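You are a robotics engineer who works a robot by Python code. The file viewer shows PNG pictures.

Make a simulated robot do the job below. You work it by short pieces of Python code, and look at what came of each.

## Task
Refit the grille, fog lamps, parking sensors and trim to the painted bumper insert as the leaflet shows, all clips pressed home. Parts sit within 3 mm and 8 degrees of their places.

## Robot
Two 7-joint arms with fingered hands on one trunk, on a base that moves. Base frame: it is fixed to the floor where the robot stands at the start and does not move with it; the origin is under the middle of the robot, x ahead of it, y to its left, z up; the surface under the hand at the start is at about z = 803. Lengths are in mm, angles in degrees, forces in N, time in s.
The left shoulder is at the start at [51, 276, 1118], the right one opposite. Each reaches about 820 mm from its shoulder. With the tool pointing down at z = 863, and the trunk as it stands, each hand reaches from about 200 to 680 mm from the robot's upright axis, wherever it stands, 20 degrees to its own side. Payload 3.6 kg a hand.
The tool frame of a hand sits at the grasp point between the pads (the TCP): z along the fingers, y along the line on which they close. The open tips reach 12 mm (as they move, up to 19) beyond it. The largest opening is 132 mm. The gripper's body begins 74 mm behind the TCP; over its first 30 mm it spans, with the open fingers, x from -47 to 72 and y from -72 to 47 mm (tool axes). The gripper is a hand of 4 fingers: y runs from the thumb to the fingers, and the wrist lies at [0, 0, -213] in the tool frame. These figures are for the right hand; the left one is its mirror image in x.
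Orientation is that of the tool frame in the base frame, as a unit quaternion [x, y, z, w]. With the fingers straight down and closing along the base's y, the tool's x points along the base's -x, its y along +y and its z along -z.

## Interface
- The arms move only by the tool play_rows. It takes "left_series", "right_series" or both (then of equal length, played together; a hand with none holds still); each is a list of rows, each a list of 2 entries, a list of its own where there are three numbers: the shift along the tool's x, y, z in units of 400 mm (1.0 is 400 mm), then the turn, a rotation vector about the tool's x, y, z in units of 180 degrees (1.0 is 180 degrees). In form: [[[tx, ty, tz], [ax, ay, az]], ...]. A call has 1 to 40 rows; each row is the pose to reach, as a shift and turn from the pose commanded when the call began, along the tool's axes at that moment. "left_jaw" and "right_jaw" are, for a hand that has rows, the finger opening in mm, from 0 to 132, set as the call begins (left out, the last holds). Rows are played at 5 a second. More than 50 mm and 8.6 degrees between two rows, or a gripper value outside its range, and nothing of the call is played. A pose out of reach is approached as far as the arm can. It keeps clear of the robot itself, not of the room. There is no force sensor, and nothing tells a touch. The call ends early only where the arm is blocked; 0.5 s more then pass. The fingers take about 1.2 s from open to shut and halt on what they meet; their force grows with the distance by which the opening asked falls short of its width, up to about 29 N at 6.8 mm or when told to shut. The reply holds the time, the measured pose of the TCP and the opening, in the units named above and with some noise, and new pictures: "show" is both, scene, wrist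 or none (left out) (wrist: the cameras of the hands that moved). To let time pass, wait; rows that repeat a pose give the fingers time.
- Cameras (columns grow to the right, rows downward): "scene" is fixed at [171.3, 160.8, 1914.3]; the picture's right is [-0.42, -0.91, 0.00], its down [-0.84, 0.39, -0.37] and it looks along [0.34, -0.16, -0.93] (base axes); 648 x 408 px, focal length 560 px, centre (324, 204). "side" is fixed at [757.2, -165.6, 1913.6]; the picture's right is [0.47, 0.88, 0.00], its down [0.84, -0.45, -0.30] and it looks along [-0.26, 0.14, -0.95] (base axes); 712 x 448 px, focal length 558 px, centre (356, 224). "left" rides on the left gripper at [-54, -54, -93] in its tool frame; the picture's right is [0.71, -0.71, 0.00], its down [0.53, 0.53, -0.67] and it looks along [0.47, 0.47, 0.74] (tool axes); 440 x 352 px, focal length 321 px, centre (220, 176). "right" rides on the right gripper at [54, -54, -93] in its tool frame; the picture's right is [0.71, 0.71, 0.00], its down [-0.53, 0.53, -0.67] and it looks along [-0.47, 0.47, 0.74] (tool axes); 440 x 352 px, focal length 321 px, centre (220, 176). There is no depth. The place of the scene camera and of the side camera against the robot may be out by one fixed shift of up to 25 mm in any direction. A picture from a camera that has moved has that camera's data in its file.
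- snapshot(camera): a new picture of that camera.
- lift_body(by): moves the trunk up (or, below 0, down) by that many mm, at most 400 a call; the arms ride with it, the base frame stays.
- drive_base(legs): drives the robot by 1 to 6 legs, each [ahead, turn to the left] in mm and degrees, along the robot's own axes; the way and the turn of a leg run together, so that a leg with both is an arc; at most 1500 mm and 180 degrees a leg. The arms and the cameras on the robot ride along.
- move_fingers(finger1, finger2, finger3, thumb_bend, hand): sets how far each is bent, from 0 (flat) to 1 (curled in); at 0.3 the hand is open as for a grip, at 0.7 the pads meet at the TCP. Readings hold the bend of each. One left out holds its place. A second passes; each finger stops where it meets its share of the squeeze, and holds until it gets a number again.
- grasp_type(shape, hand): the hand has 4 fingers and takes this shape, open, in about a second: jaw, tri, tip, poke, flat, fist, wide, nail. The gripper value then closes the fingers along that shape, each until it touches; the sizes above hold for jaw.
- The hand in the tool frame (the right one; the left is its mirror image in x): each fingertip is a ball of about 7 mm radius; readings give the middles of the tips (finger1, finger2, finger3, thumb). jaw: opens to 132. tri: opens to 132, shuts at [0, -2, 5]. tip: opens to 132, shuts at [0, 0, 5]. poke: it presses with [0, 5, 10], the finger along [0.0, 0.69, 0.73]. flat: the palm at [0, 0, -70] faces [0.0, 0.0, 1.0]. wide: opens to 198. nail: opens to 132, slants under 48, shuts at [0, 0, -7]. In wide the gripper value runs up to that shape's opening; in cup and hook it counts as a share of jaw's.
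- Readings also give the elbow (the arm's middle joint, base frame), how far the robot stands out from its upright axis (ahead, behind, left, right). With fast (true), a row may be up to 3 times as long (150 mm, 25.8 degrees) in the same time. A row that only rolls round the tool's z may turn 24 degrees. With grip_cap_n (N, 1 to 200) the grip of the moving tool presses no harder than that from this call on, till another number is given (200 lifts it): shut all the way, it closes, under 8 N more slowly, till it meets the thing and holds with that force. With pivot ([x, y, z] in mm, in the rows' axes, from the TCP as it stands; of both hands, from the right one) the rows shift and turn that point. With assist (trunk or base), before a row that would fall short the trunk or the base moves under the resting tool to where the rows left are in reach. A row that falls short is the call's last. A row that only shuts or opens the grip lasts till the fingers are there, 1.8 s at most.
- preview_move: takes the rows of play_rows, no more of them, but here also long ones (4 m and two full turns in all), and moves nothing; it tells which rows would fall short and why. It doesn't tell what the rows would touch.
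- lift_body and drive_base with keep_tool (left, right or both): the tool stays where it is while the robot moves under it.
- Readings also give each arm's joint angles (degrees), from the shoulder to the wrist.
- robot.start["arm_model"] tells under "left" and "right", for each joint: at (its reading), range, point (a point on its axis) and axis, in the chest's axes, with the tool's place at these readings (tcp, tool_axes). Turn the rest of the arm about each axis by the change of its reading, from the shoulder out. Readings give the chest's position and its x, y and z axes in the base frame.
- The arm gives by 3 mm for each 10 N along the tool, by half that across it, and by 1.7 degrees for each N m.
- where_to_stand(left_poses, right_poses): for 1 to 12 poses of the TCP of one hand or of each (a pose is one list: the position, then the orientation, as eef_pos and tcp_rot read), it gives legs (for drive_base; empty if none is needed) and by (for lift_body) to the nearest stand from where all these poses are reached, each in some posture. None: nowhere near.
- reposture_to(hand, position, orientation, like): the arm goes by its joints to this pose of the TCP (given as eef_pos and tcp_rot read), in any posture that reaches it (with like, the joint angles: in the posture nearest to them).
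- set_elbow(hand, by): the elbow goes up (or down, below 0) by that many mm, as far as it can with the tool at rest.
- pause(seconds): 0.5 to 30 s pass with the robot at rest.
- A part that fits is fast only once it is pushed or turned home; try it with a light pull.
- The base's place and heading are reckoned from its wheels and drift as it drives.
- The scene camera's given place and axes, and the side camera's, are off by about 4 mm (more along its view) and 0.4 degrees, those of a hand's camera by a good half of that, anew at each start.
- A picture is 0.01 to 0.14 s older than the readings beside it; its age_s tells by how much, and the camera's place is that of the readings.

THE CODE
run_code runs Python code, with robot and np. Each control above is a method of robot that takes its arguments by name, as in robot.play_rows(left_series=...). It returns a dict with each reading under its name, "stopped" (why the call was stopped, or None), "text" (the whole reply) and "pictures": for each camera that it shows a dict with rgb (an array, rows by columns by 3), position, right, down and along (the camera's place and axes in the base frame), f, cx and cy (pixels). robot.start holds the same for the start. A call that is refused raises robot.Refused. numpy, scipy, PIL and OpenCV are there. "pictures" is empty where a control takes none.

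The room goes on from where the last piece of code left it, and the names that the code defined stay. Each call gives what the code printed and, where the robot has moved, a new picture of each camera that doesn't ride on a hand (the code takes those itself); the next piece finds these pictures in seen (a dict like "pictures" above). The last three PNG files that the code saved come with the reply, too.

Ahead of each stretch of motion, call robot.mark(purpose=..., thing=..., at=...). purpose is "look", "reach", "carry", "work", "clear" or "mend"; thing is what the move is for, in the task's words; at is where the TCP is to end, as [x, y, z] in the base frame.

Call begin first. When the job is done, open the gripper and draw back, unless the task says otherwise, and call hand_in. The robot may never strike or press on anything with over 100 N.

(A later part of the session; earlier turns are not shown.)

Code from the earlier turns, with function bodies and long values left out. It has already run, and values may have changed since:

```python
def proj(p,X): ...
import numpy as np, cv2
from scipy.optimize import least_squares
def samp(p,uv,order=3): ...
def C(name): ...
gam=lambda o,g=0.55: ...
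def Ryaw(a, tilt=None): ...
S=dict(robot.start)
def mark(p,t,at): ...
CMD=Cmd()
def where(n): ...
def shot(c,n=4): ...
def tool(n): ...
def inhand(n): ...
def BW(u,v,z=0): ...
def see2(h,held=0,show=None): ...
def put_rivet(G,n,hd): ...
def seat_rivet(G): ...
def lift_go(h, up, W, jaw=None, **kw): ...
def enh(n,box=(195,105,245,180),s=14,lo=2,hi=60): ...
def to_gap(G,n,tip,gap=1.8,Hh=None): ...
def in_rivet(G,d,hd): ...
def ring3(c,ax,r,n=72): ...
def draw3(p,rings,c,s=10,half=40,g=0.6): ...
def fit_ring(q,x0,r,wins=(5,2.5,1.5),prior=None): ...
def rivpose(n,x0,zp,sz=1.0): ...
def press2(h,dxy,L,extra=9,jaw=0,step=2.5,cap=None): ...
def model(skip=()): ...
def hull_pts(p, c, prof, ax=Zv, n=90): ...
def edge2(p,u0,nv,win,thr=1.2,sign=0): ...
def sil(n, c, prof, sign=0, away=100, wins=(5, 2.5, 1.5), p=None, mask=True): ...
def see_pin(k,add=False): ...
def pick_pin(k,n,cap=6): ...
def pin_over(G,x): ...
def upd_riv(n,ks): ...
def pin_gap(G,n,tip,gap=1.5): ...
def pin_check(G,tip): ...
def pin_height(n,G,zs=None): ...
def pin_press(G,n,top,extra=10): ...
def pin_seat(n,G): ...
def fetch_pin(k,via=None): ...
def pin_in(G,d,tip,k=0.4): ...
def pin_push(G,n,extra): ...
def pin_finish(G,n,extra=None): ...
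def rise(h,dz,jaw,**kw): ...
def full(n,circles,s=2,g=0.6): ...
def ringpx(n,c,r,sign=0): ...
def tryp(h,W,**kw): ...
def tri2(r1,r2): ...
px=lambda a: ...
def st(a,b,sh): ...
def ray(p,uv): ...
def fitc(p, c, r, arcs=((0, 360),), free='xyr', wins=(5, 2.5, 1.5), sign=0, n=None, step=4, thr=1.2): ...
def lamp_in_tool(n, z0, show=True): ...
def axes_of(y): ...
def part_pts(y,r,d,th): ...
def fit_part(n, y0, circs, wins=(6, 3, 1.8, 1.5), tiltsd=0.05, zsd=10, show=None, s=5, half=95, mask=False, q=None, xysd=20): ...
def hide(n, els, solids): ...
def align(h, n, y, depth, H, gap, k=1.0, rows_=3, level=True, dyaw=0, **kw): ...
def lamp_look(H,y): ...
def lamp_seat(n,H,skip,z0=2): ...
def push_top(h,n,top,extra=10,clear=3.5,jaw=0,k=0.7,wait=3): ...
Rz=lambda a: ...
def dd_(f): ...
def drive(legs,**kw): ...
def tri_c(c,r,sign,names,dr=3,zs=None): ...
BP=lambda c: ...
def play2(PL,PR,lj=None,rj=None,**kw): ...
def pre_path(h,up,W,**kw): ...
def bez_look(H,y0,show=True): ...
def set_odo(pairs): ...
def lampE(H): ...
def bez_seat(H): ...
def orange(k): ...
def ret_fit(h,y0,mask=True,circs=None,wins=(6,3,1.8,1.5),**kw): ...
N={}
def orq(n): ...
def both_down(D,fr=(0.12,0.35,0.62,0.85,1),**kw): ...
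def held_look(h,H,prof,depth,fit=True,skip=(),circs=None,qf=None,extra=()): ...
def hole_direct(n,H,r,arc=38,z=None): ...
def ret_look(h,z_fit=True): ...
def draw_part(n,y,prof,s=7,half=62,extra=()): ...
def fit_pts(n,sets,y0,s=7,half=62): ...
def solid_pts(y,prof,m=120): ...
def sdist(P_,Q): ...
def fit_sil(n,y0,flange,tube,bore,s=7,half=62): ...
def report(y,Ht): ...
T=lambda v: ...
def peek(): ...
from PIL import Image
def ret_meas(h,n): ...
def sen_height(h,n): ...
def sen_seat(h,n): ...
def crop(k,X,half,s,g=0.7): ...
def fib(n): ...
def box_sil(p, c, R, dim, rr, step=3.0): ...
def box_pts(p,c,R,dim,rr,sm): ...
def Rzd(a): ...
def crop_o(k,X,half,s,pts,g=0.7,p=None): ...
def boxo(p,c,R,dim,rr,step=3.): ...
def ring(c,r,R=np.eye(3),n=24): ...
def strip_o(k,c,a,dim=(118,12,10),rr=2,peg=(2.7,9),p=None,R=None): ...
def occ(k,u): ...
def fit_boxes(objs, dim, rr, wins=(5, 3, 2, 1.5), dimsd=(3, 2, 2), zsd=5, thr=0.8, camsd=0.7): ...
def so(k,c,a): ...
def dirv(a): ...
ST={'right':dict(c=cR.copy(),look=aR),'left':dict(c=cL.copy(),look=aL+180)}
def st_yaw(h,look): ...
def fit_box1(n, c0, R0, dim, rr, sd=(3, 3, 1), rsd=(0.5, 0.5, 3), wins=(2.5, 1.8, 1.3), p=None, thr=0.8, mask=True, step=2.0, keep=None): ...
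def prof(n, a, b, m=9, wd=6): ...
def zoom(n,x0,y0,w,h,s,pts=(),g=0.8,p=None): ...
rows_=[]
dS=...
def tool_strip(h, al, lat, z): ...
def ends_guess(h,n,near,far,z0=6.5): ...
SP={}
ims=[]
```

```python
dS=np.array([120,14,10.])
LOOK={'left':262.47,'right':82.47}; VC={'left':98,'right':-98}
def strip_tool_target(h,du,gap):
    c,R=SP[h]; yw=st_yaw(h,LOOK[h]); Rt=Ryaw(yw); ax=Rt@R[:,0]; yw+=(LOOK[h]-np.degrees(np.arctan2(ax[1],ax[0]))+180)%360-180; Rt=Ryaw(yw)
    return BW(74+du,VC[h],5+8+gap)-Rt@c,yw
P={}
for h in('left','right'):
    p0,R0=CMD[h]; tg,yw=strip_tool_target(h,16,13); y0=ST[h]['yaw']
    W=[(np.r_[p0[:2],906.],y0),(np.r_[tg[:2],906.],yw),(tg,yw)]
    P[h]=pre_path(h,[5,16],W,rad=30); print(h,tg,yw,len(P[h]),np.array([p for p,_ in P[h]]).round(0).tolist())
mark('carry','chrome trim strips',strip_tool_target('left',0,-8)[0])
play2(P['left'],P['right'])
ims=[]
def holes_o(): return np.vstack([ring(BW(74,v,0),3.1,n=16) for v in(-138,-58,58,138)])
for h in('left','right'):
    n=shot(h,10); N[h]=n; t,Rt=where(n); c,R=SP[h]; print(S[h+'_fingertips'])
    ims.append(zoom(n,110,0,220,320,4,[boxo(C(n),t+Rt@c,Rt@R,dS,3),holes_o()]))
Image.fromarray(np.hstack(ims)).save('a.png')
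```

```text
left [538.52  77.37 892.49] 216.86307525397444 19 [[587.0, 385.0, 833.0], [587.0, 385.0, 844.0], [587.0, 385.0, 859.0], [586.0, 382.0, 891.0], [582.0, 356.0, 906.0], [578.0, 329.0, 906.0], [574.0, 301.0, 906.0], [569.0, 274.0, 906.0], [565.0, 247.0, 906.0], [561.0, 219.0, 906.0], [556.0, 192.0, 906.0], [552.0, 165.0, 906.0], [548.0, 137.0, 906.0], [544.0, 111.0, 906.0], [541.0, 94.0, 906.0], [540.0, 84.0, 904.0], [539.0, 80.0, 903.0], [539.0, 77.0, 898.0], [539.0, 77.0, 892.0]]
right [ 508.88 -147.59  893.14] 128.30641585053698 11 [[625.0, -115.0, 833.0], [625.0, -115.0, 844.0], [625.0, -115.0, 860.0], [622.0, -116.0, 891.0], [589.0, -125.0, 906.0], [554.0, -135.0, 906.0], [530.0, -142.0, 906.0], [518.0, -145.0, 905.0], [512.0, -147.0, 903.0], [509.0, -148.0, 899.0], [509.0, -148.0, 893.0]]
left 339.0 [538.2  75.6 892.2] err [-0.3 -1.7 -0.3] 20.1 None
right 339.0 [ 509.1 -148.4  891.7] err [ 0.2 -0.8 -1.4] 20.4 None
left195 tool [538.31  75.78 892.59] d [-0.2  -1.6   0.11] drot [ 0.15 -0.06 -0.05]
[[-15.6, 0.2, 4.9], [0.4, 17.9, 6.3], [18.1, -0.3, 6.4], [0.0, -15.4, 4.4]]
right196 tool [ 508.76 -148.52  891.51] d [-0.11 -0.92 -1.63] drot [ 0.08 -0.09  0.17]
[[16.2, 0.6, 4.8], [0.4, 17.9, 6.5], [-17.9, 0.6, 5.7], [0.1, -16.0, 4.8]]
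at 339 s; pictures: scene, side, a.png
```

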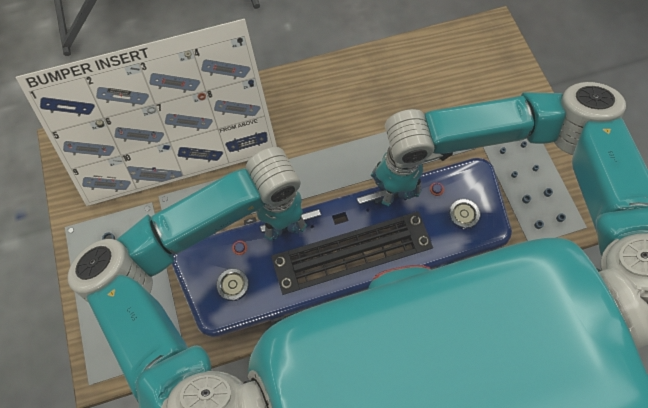

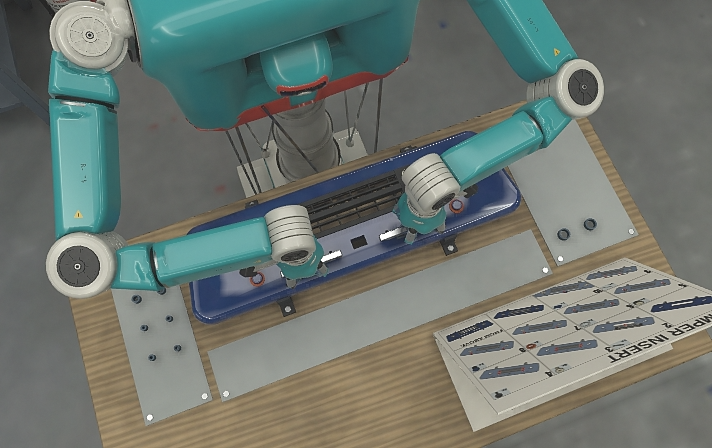

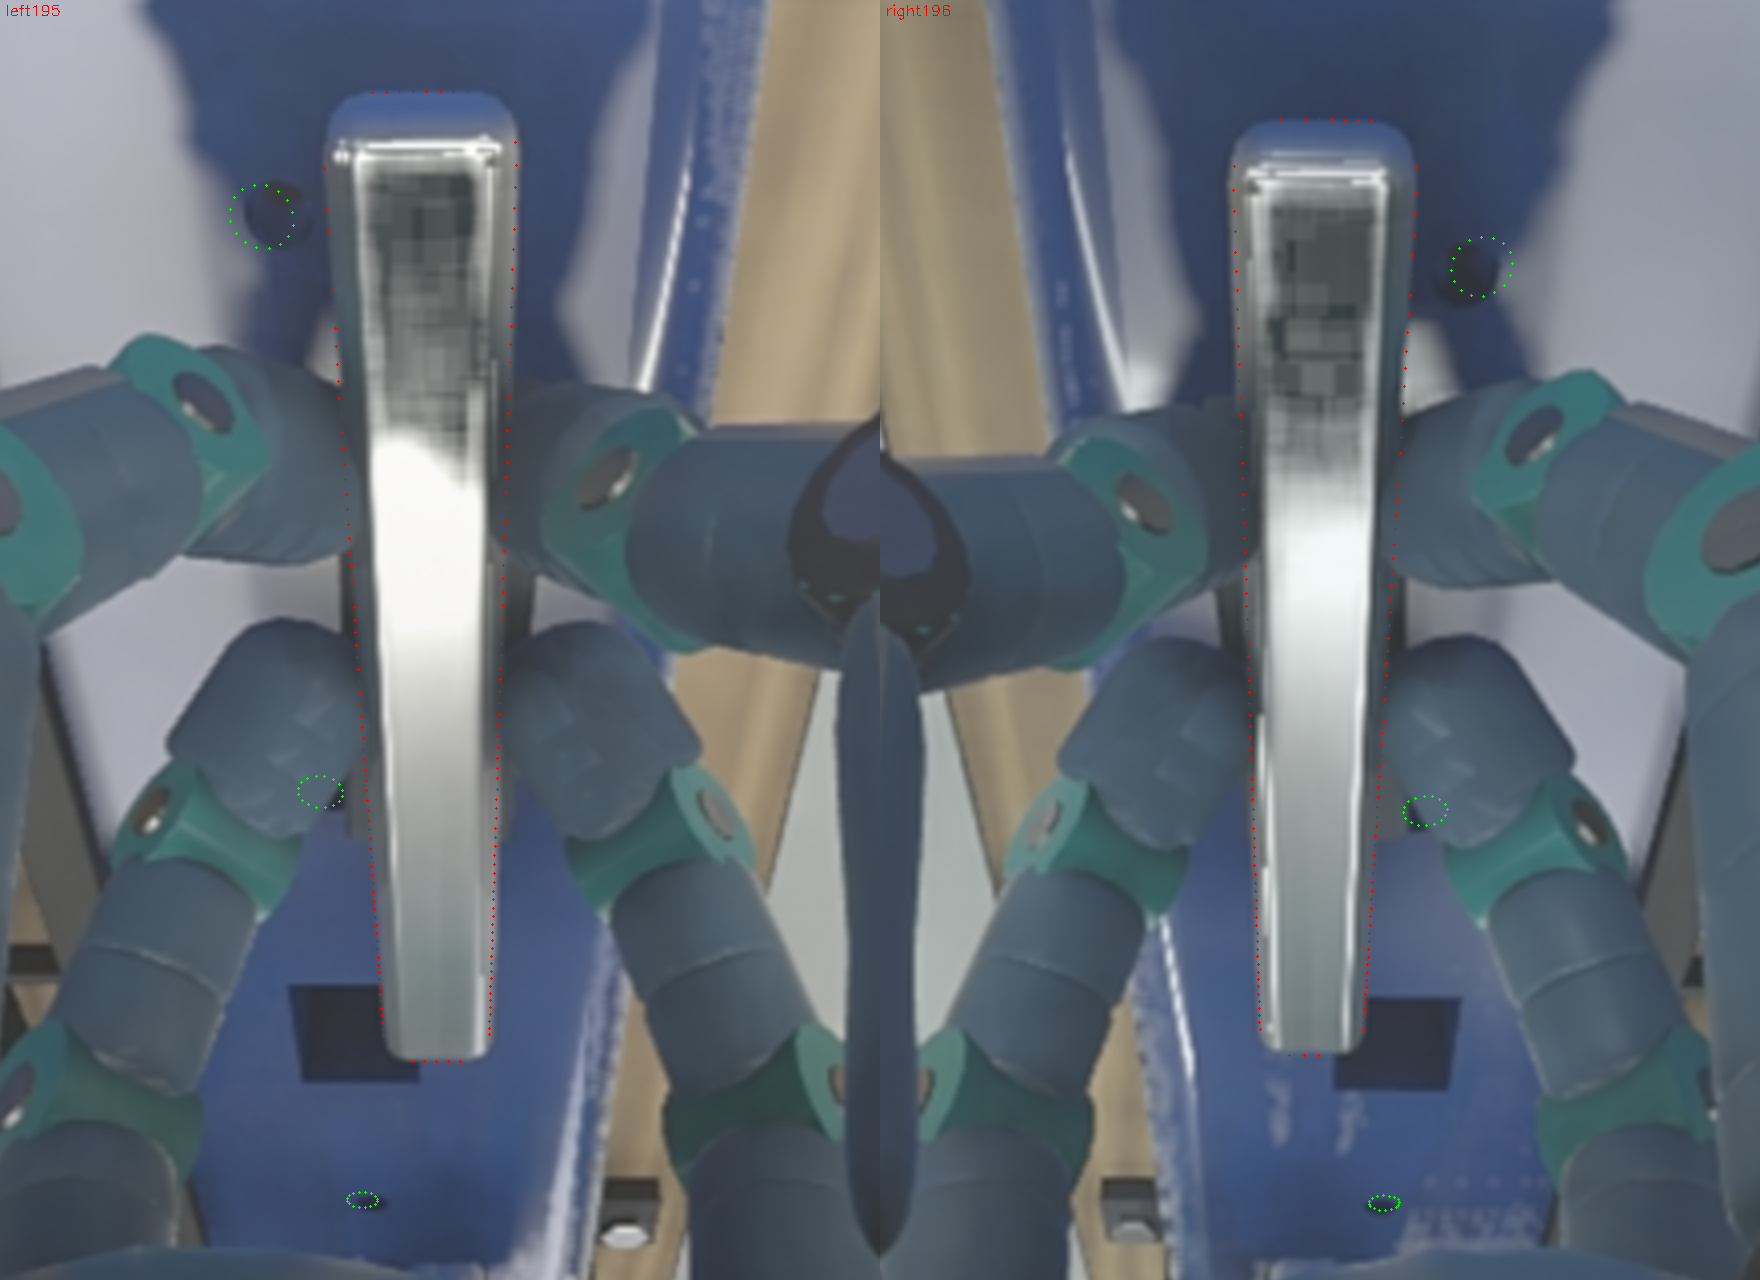

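```python
a=shot('side',10); b=shot('scene',10)
Image.fromarray(np.vstack([np.hstack([crop(k,X,40,8) for X in([571,385,810],[625,-103,810],[530,65,880],[505,-135,880])]) for k in(a,b)])).resize((1920,960)).save('a.png')
Image.fromarray(np.hstack([zoom(n,180,90,80,140,9,g=0.5) for n in('left195','right196')])).save('b.png')
Image.fromarray(np.hstack([zoom(n,180,90,80,140,9,g=0.5) for n in('left193','right194')])).save('c.png')
```

```text
at 339 s; pictures: a.png, b.png, c.png
```

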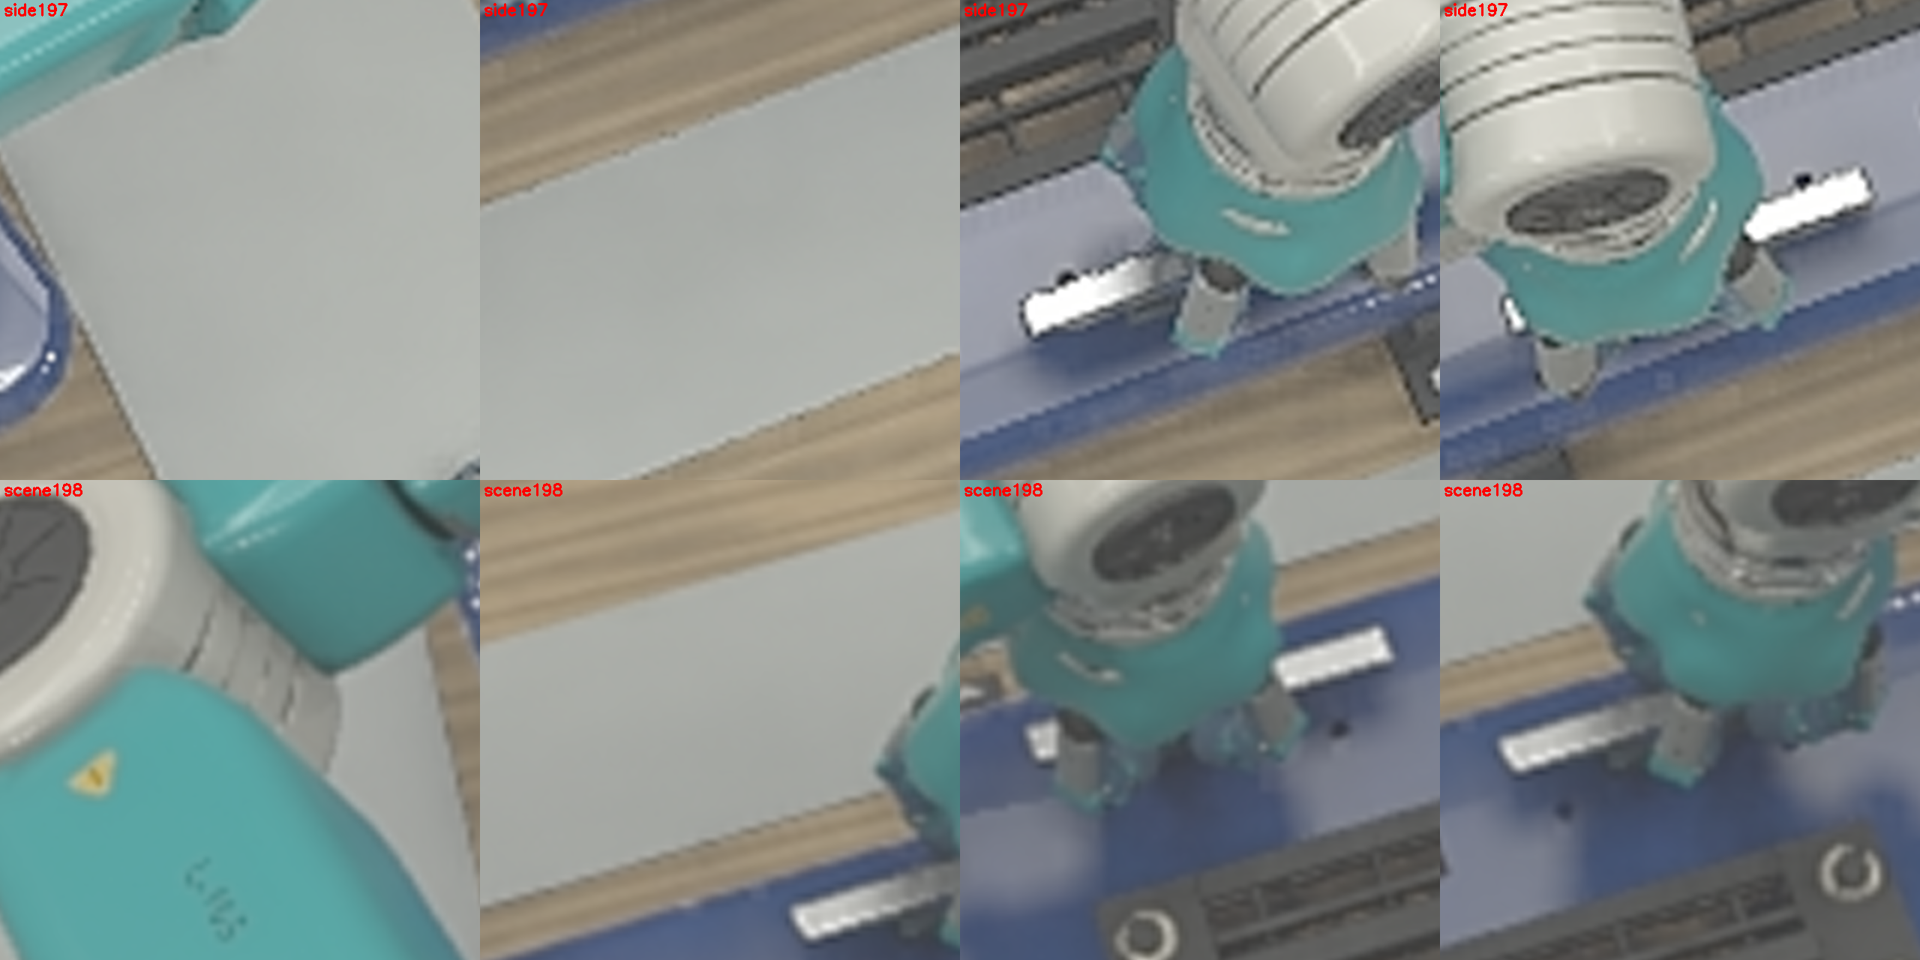

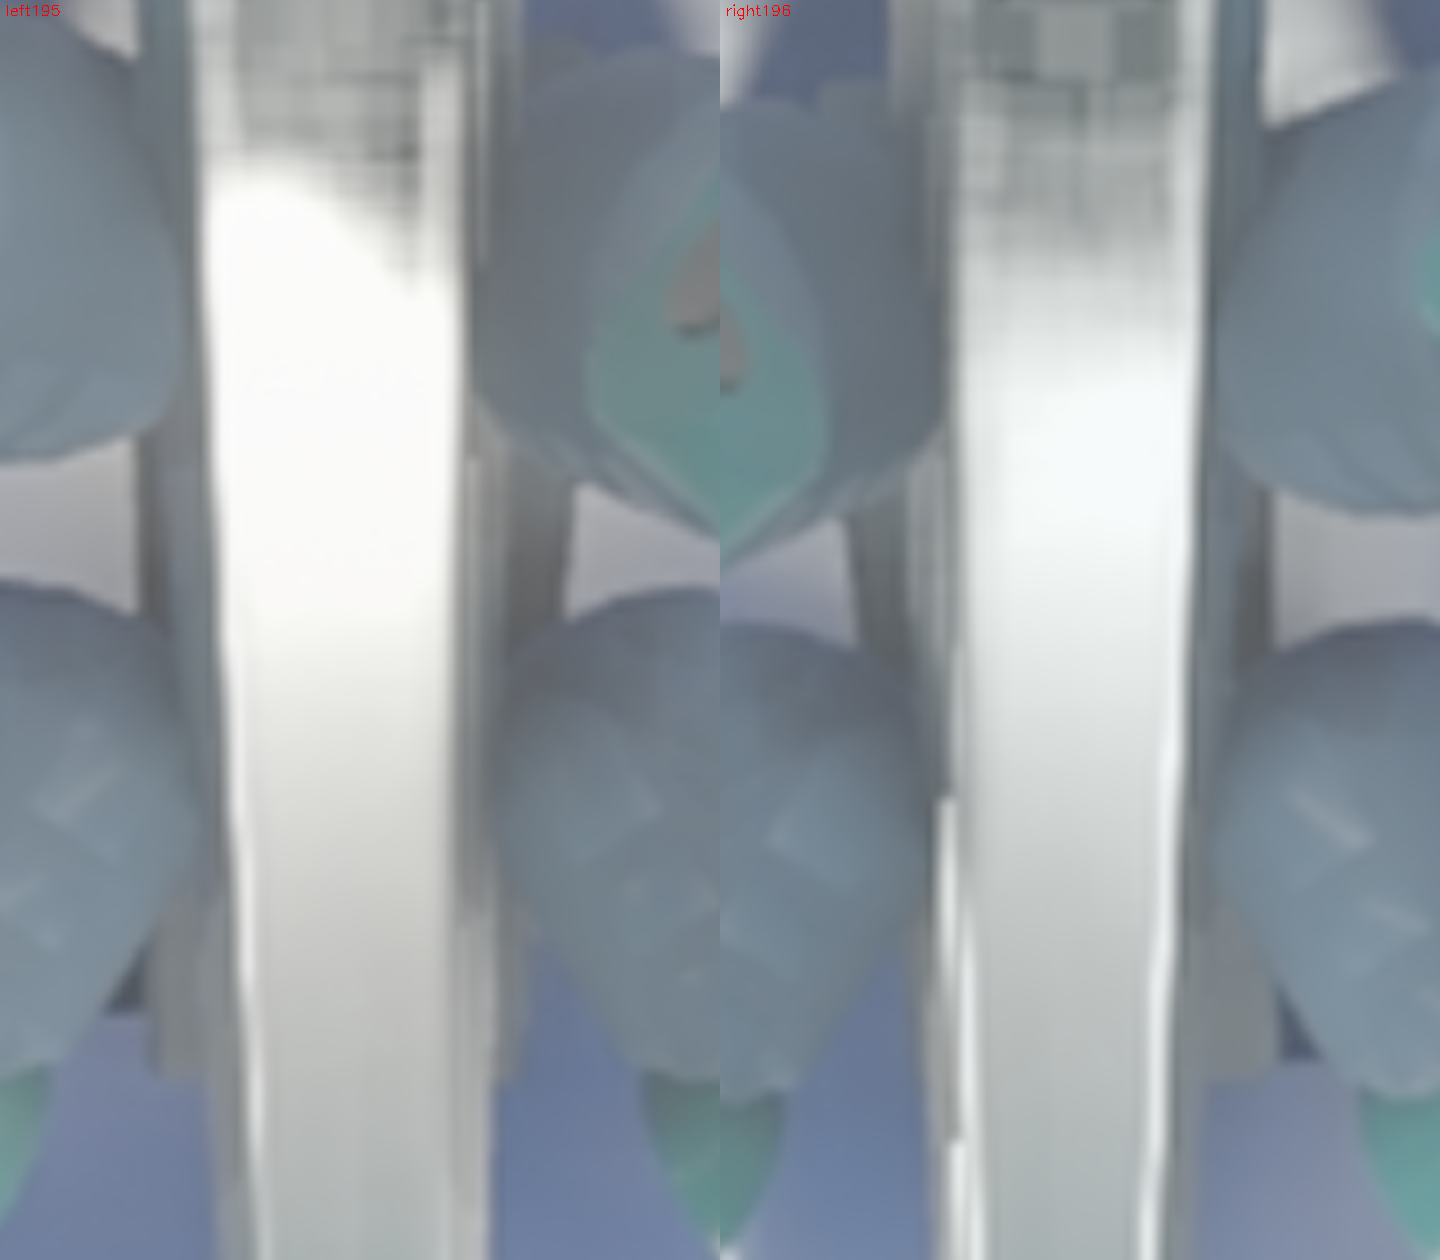

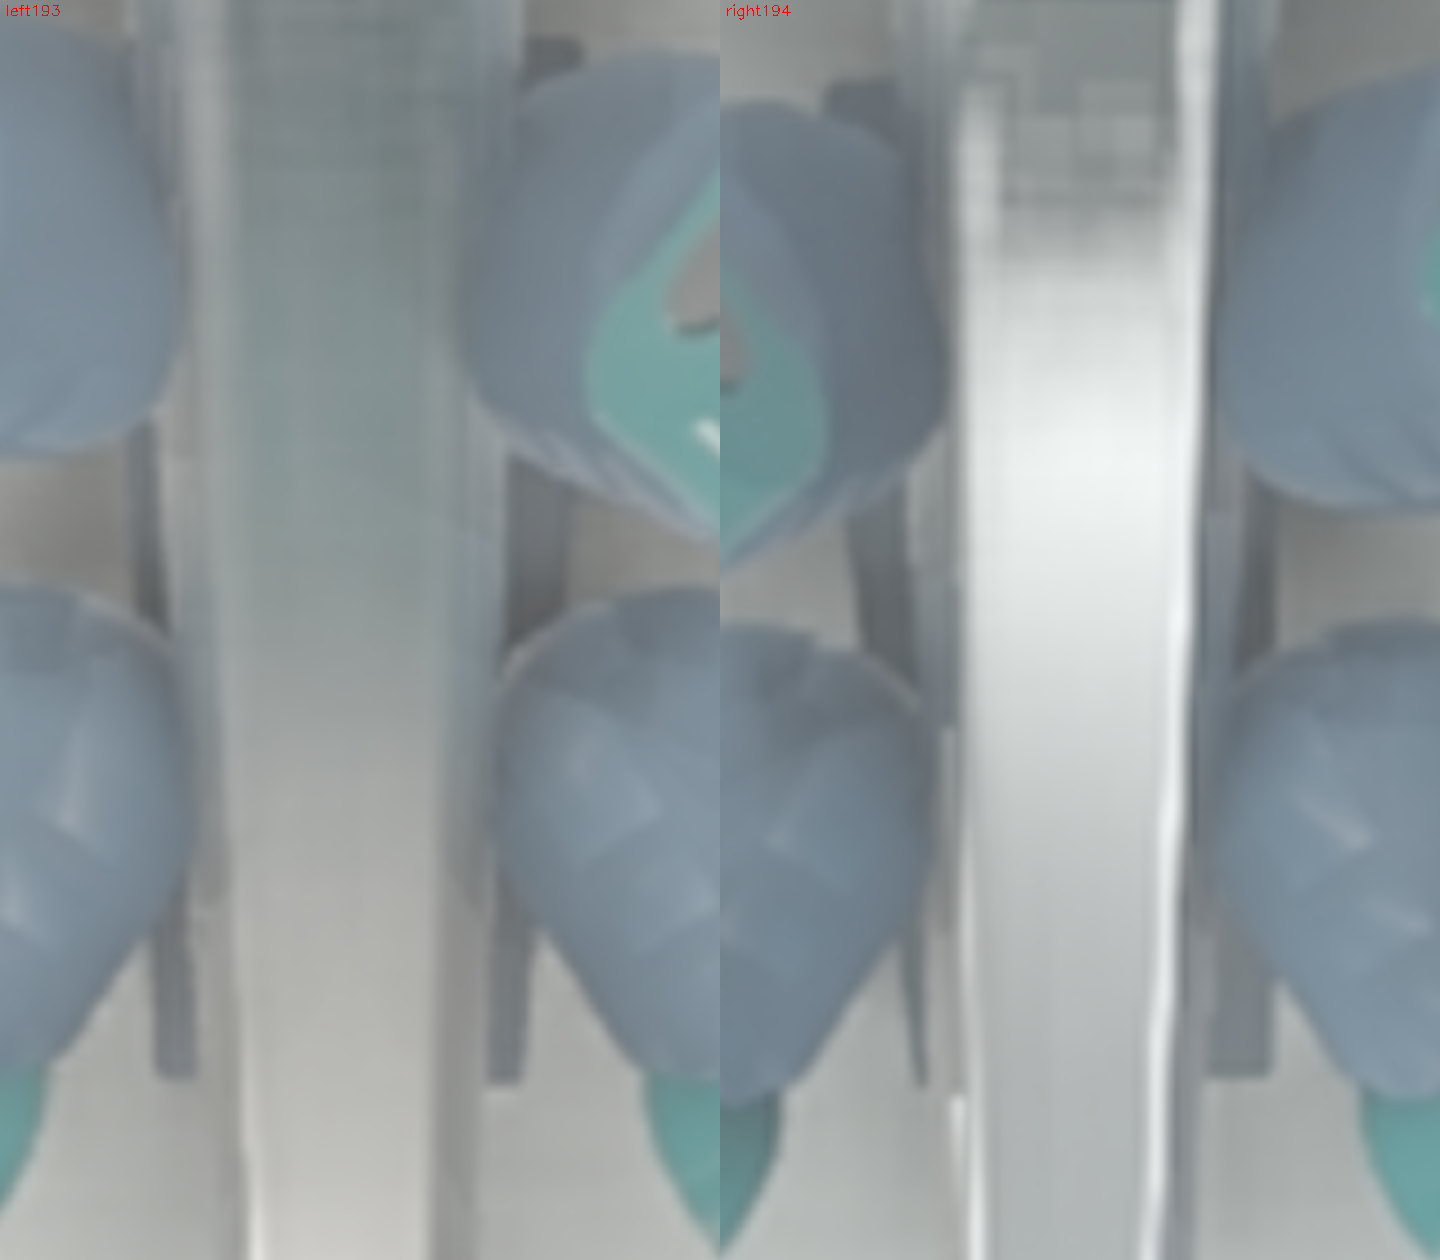

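```python
GP={h:P[h][0][0]-[0,0,5] for h in P}; print(GP)
PB={}
for h in('left','right'):
    p0,R0=CMD[h]; y0=ST[h]['yaw']; yw=strip_tool_target(h,16,13)[1]; g=GP[h]
    W=[(np.r_[p0[:2],904.],yw),(np.r_[g[:2],904.],y0),(g+[0,0,4],y0)]
    PB[h]=pre_path(h,[],W,rad=30,vmax=36,acc=12,vend=5); R1=PB[h][-1][1]; PB[h]+=[(g+[0,0,1.2],R1),(g+[0,0,-0.2],R1)]
    print(h,len(PB[h]),np.array([p for p,_ in PB[h]]).round(0).tolist())
mark('mend','strip stands caught with the chrome strips',GP['left'])
play2(PB['left'],PB['right'])
ims=[]
for h in('left','right'):
    n=shot(h,10); N[h]=n; t,Rt=where(n); c,R=SP[h]; print(S[h+'_fingertips'])
    ims.append(zoom(n,110,0,220,320,4,[boxo(C(n),t+Rt@c,Rt@R,dS,3)]))
Image.fromarray(np.hstack(ims)).save('a.png')
```

```text
{'left': array([586.74, 384.99, 827.62]), 'right': array([ 624.7 , -114.93,  828.46])}
left 19 [[539.0, 81.0, 902.0], [542.0, 100.0, 904.0], [546.0, 127.0, 904.0], [551.0, 155.0, 904.0], [555.0, 183.0, 904.0], [559.0, 210.0, 904.0], [564.0, 238.0, 904.0], [568.0, 265.0, 904.0], [572.0, 293.0, 904.0], [577.0, 320.0, 904.0], [581.0, 348.0, 904.0], [585.0, 376.0, 898.0], [587.0, 385.0, 872.0], [587.0, 385.0, 852.0], [587.0, 385.0, 842.0], [587.0, 385.0, 837.0], [587.0, 385.0, 832.0], [587.0, 385.0, 829.0], [587.0, 385.0, 827.0]]
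right 12 [[514.0, -146.0, 902.0], [536.0, -140.0, 904.0], [570.0, -130.0, 904.0], [604.0, -121.0, 903.0], [624.0, -115.0, 883.0], [625.0, -115.0, 861.0], [625.0, -115.0, 848.0], [625.0, -115.0, 842.0], [625.0, -115.0, 837.0], [625.0, -115.0, 832.0], [625.0, -115.0, 830.0], [625.0, -115.0, 828.0]]
left 343.1 [585.7 385.3 826.4] err [-1.   0.3 -1. ] 20.1 None
right 343.1 [ 624.7 -116.5  827. ] err [ 0.  -1.5 -1.3] 20.7 None
left199 tool [585.74 384.82 826.69] d [-0.99 -0.17 -0.73] drot [-0.05 -0.01  0.16]
[[-15.6, 0.2, 4.9], [0.4, 17.9, 6.3], [18.1, -0.3, 6.4], [0.0, -15.4, 4.4]]
right200 tool [ 624.44 -117.11  826.98] d [-0.26 -2.18 -1.29] drot [ 0.04 -0.01  0.02]
[[16.2, 0.6, 4.8], [0.4, 17.9, 6.5], [-17.9, 0.6, 5.7], [-0.4, -15.0, 4.1]]
at 344 s; pictures: scene, side, a.png
```

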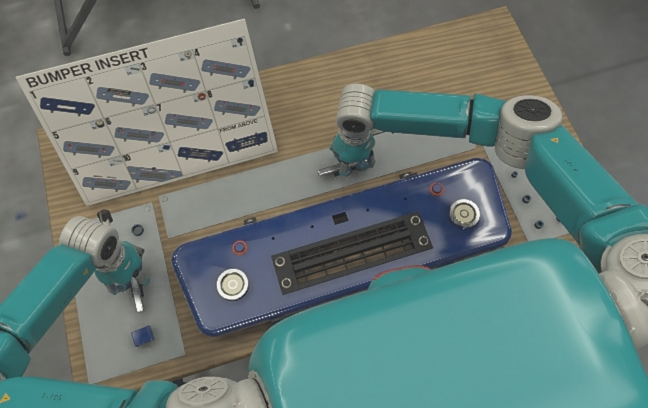

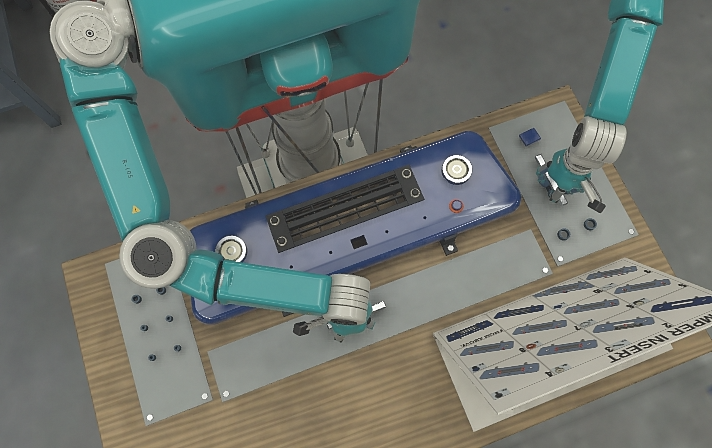

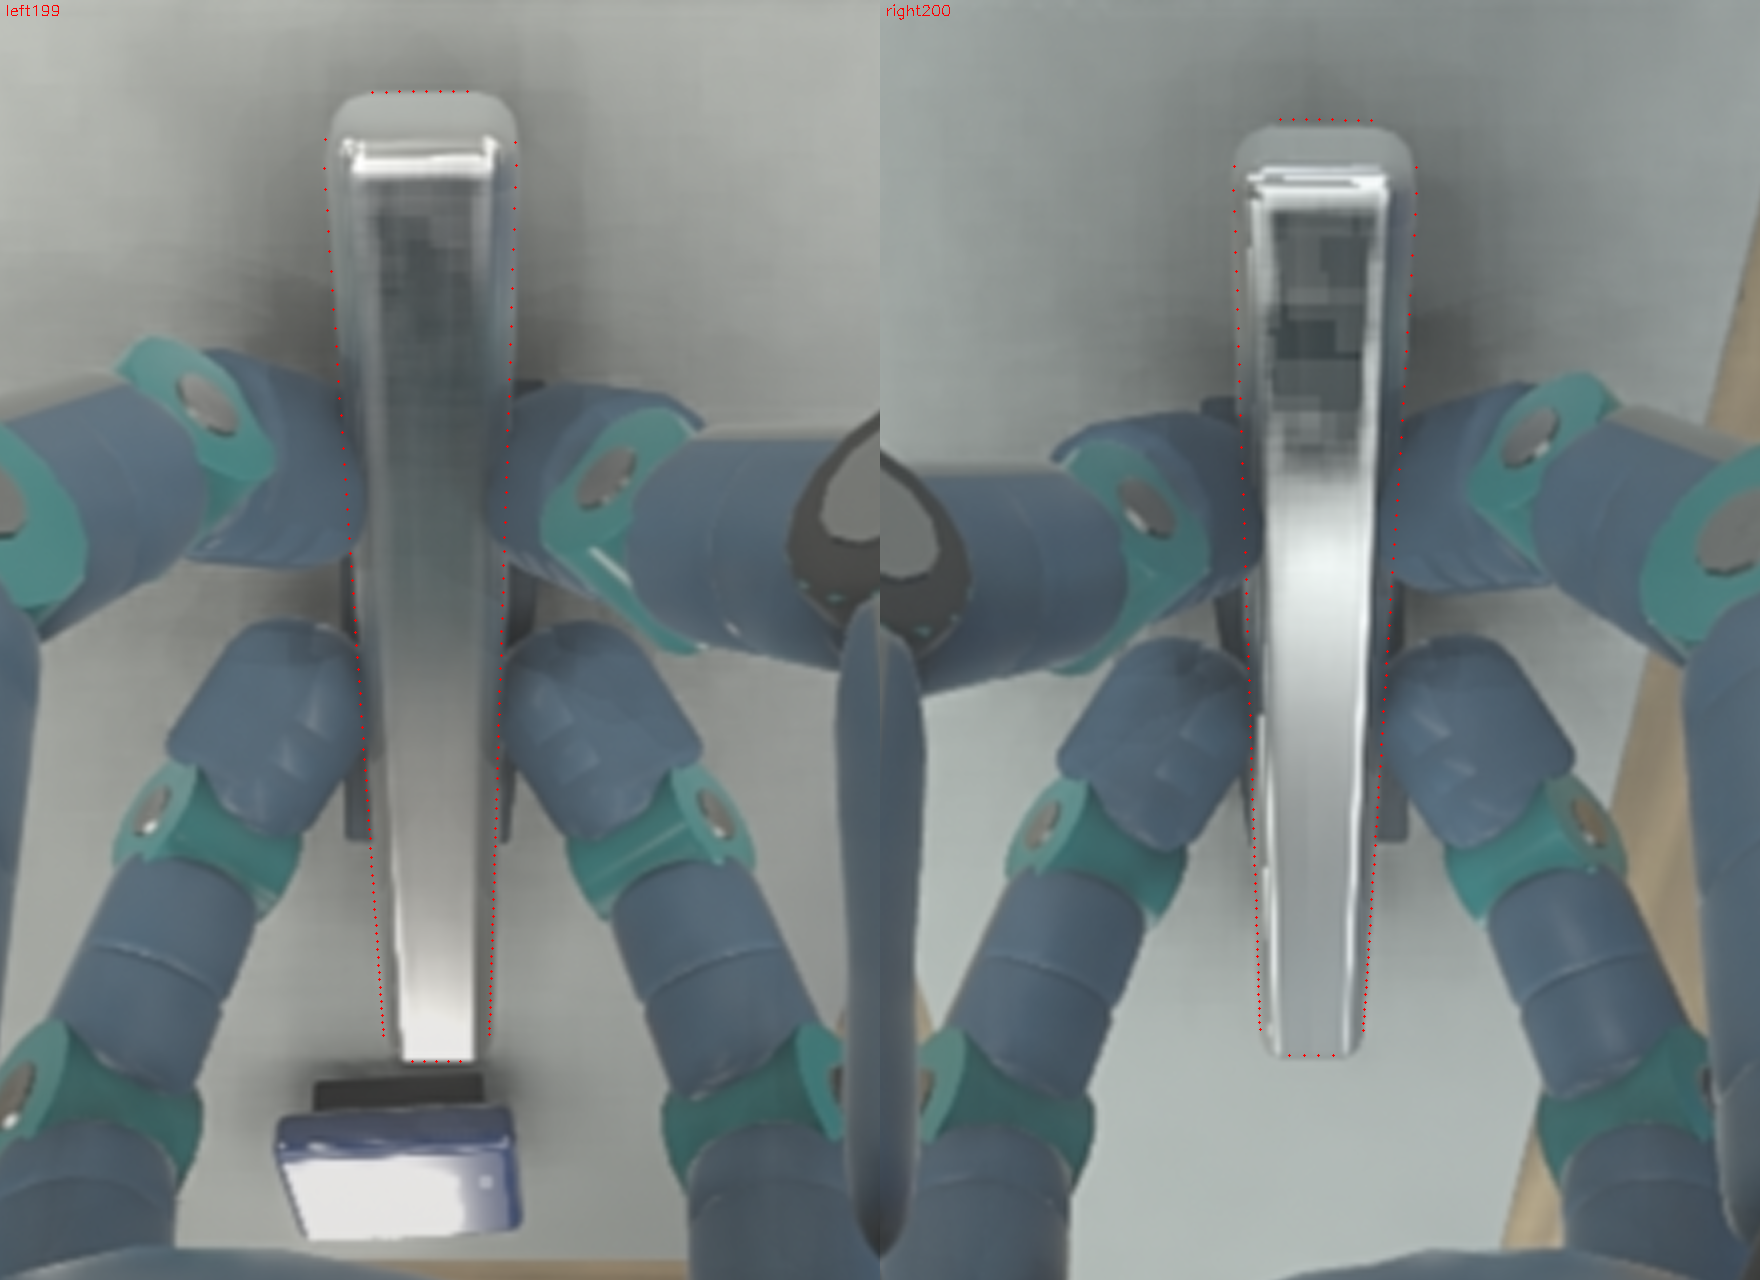

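```python
UP={'left':2.7,'right':2.3}; PP={}
for h in UP:
    p0,R0=CMD[h]; dl=dirv(ST[h]['look'])*0.0; PP[h]=[(p0+[0,0,z*UP[h]],R0) for z in(0,0,0.6,1)]
play2(PP['left'],PP['right'],34,34)
def refit(h,n,dal=(-3,3),dz=(-1,4),psd=0.5,zsd=1.5):
    # coarse search along the bar and in height, then the fine fit
    q=inhand(n); c0,R0=SP[h]; best=[]
    for a in np.arange(dal[0],dal[1]+.01,0.5):
      for z in np.arange(dz[0],dz[1]+.01,0.75):
        c=c0+R0@[a,0,-z]; sm=box_sil(q,c,R0,dS,3,2.); X,Nn,T=box_pts(q,c,R0,dS,3,sm); e=np.abs(T@R0[:,1])>0.9
        u=proj(q,X[e]); nv=proj(q,X[e]+0.1*Nn[e])-u; nv/=np.linalg.norm(nv,axis=1)[:,None]; g=(samp(q,u+0.8*nv)-samp(q,u-0.8*nv)); near=(X[e]-c)@R0[:,0]<0
        best.append((min(np.linalg.norm(g[near].mean(0)),25)+min(np.linalg.norm(g[~near].mean(0)),25),a,z))
    best.sort(reverse=True); print([tuple(np.round(b,1).tolist()) for b in best[:5]]); _,a,z=best[0]
    return fit_box1(n,c0+R0@[a,0,-z],R0,dS,3,sd=(2,2,zsd),rsd=(0.1,psd,2),wins=(2,1.5,1.2),p=q)
ims=[]
for h in('left','right'):
    n=shot(h,10); N[h]=n; t,Rt=where(n); c,R,pts=refit(h,n,psd=0.15); print(c.round(2),'world',(t+Rt@c).round(2),S[h+'_fingertips'])
    ims.append(zoom(n,130,0,180,290,4,pts,p=inhand(n)))
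Image.fromarray(np.hstack(ims)).save('a.png')
```

```text
left 345.9 [585.2 383.1 829.7] err [-1.5 -1.9 -0.4] 32.9 None
right 345.9 [ 624.9 -115.9  829.2] err [ 0.2 -0.9 -1.4] 33.9 None
left201 tool [585.52 383.35 829.78] d [-1.22 -1.64 -0.34] drot [-0.   -0.03  0.16]
[(50.0, 2.5, 2.0), (50.0, 2.0, 1.2), (50.0, 1.5, 1.2), (50.0, 1.0, 1.2), (50.0, 1.0, 0.5)]
left201 box d [-0.31  0.26 -0.06] rot [ 0.   -0.01  0.22] sd [0.19 0.04 0.43] [0.1  0.15 0.07] n 226 med 0.04 0.17
[13.12 12.29  8.48] world [567.63 385.02 821.28] [[-23.9, 0.1, 5.2], [-0.4, 24.1, 6.2], [23.7, -0.4, 6.2], [0.3, -23.3, 4.7]]
right202 tool [ 624.94 -116.1   828.67] d [ 0.24 -1.17 -1.89] drot [0.04 0.11 0.01]
[(50.0, 2.5, 3.5), (50.0, 1.5, 3.5), (50.0, 1.5, 2.8), (50.0, -2.0, 1.2), (50.0, -2.0, 0.5)]
right202 box d [-2.96  0.08  1.57] rot [-0.    0.04  0.06] sd [0.79 0.04 0.47] [0.1  0.15 0.06] n 207 med -0.13 0.18
[-10.48  10.23   8.99] world [ 626.64 -101.56  819.68] [[23.0, 0.7, 5.3], [0.2, 23.9, 5.6], [-24.3, -0.4, 4.7], [0.3, -23.2, 5.4]]
at 346 s; pictures: scene, side, a.png
```

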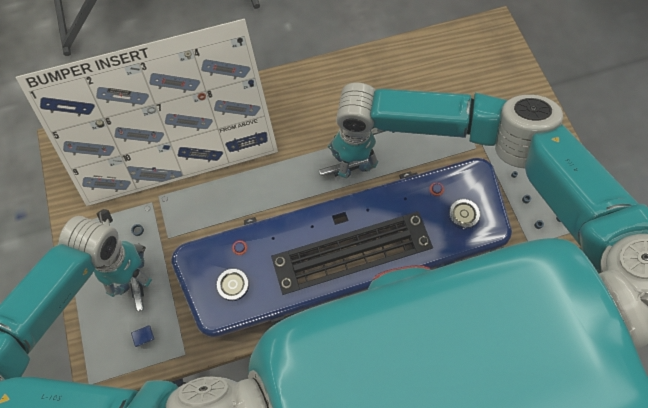

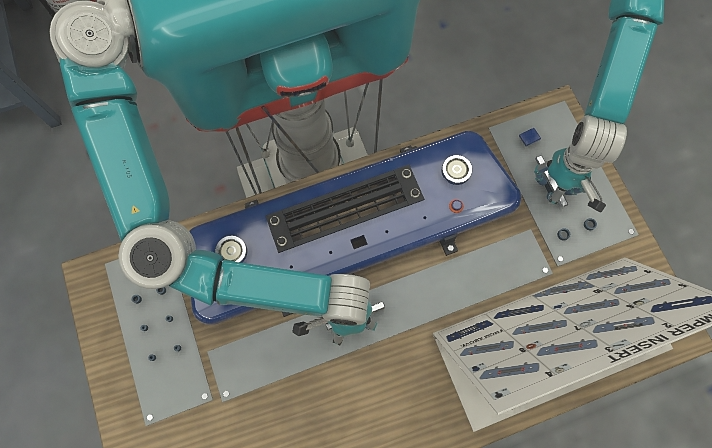

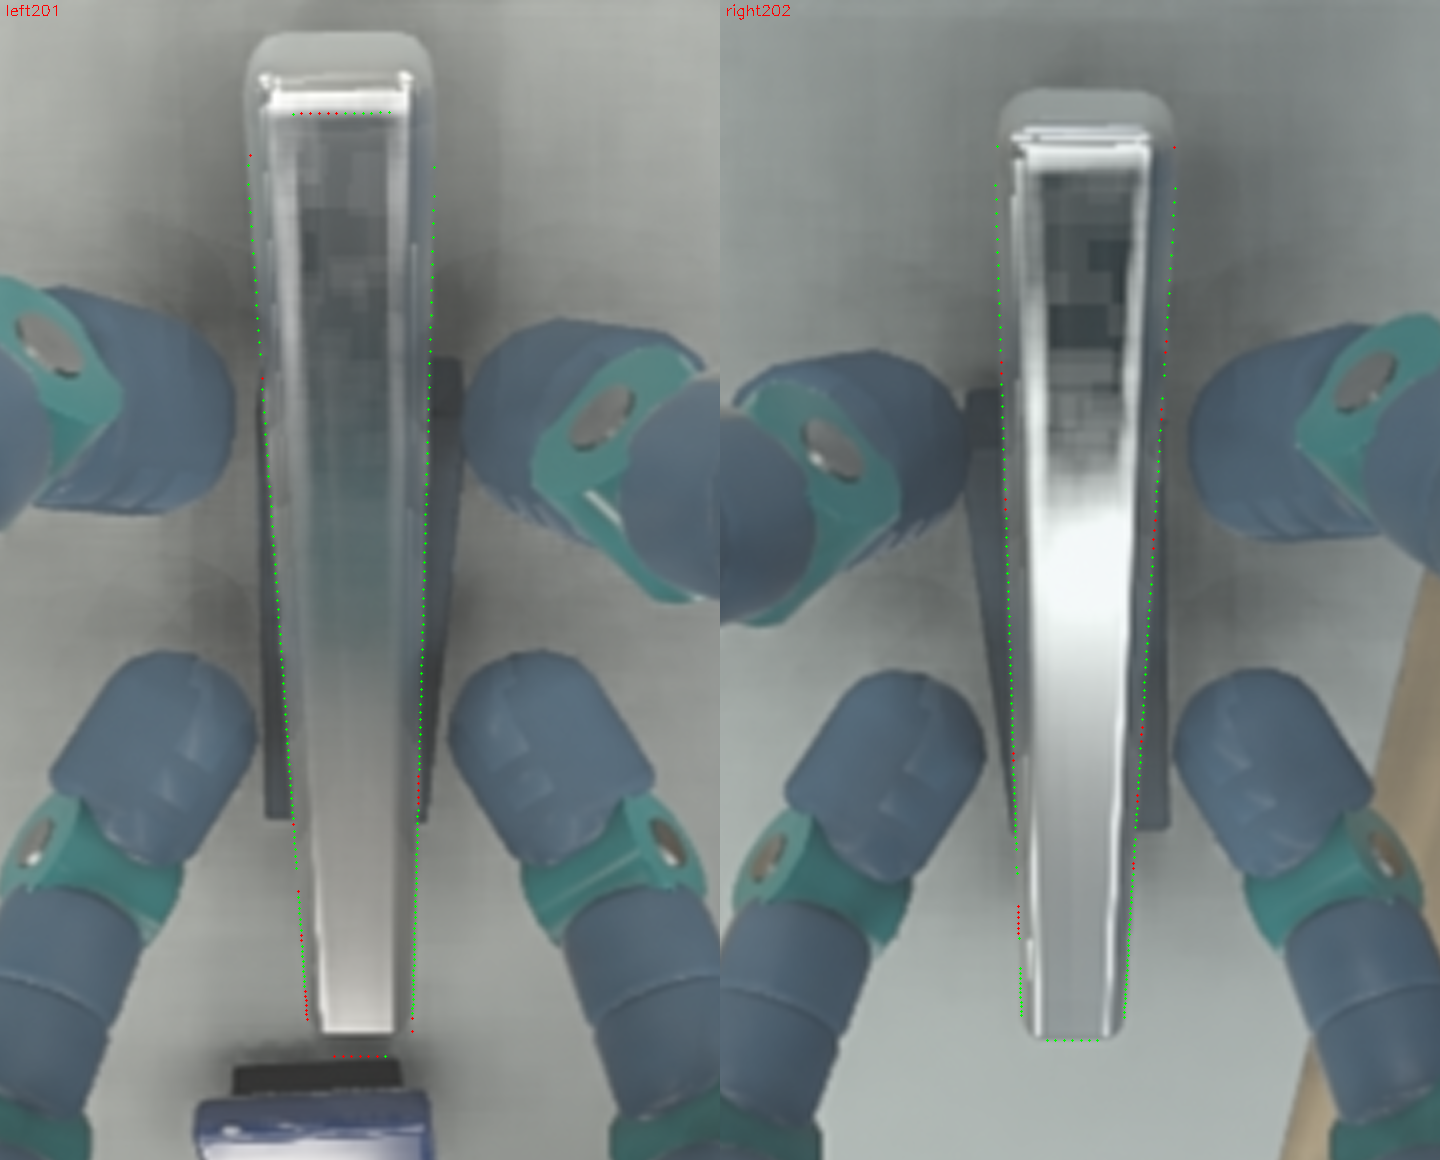

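```python
ims=[]
for h,near,far in(('left',(214.5,8),(219.5,259)),('right',(221.3,22.3),(218.5,260))):
    n=N[h]; t,Rt=tool(n); c,R=ends_guess(h,n,np.array(near),np.array(far),8.5); c,R,pts=fit_box1(n,c,R,dS,3,sd=(2,2,1),rsd=(0.1,0.15,2),wins=(1.5,1.2),p=inhand(n)); SP[h]=(c,R); print(c.round(2),(t+Rt@c).round(2))
    ims.append(zoom(n,165,0,110,280,4,pts,p=inhand(n)))
Image.fromarray(np.hstack(ims)).save('a.png')
```

```text
guess [12.44  0.32  8.59  0.76]
left201 box d [-0.02  0.18  0.05] rot [0.   0.03 0.05] sd [0.13 0.03 0.4 ] [0.1  0.15 0.06] n 242 med -0.01 0.18
[9.13 8.43 8.54] [573.14 384.41 821.23]
guess [13.4  -0.13  8.58 -0.64]
right202 box d [-0.03 -0.04  0.15] rot [ 0.    0.04 -0.17] sd [0.14 0.04 0.27] [0.1  0.14 0.06] n 224 med -0.02 0.18
[-9.57  9.34  8.43] [ 626.49 -102.82  820.25]
at 346 s; pictures: a.png
```

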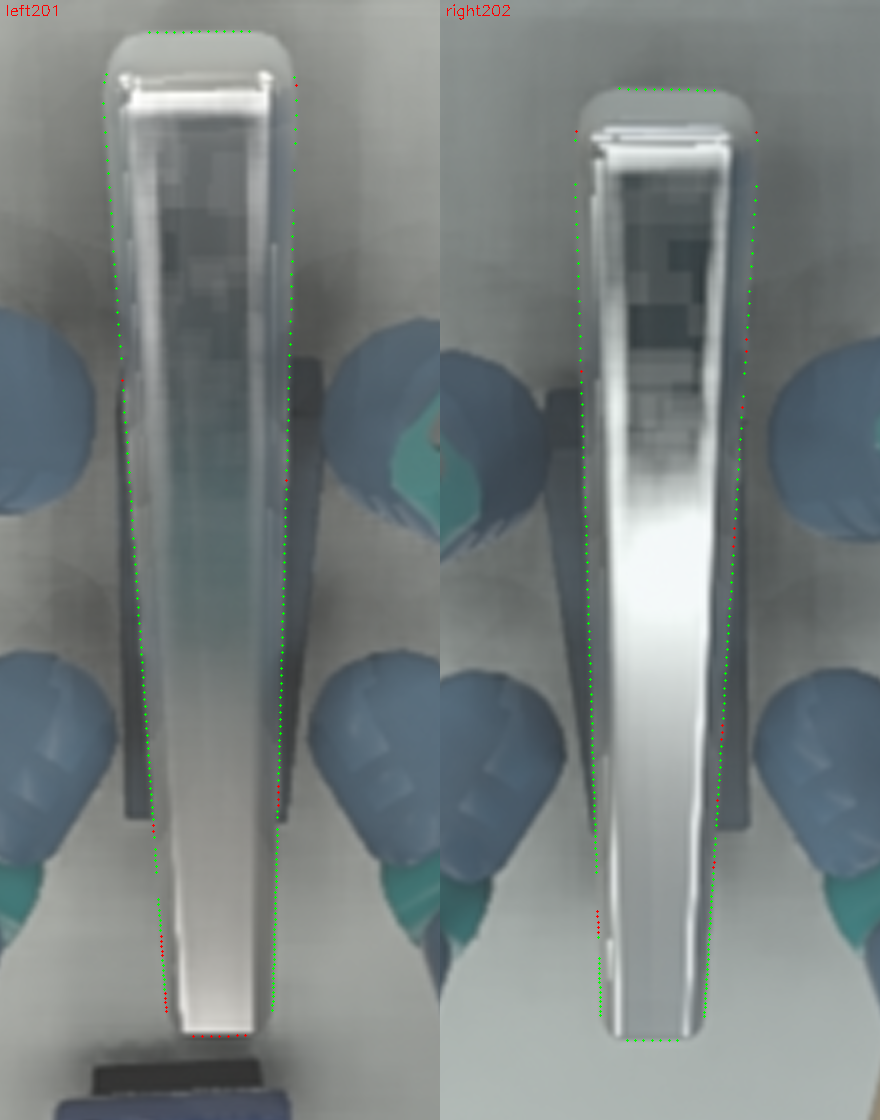

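```python
UP={'left':0.4,'right':0.8}
PP={h:[(CMD[h][0]+[0,0,UP[h]],CMD[h][1])]*3 for h in UP}
mark('reach','chrome trim strips',PP['left'][0][0])
play2(PP['left'],PP['right'],0,0,grip_cap_n=8)
ims=[]
for h in('left','right'):
    n=shot(h,10); N[h]=n; t,Rt=where(n); c,R=SP[h]; print(S[h+'_fingertips'])
    ims.append(zoom(n,130,0,180,290,4,[boxo(inhand(n),c,R,dS,3)],p=inhand(n)))
Image.fromarray(np.hstack(ims)).save('a.png')
```

```text
left 347.5 [585.1 384.  829.3] err [-1.6 -1.  -1.2] 21.0 None
right 347.5 [ 625.2 -116.4  829.8] err [ 0.5 -1.4 -1.6] 21.8 None
left203 tool [585.48 384.1  829.41] d [-1.26 -0.89 -1.11] drot [-0.06 -0.05  0.17]
[[-15.9, -0.3, 3.5], [-0.2, 15.9, 4.7], [14.5, 0.1, 5.0], [0.3, -16.4, 4.2]]
right204 tool [ 624.95 -116.54  829.59] d [ 0.25 -1.6  -1.77] drot [ 0.    0.13 -0.01]
[[14.5, -0.4, 5.3], [0.1, 14.9, 3.8], [-17.1, -0.4, 3.9], [0.3, -15.2, 4.2]]
at 348 s; pictures: scene, side, a.png
```

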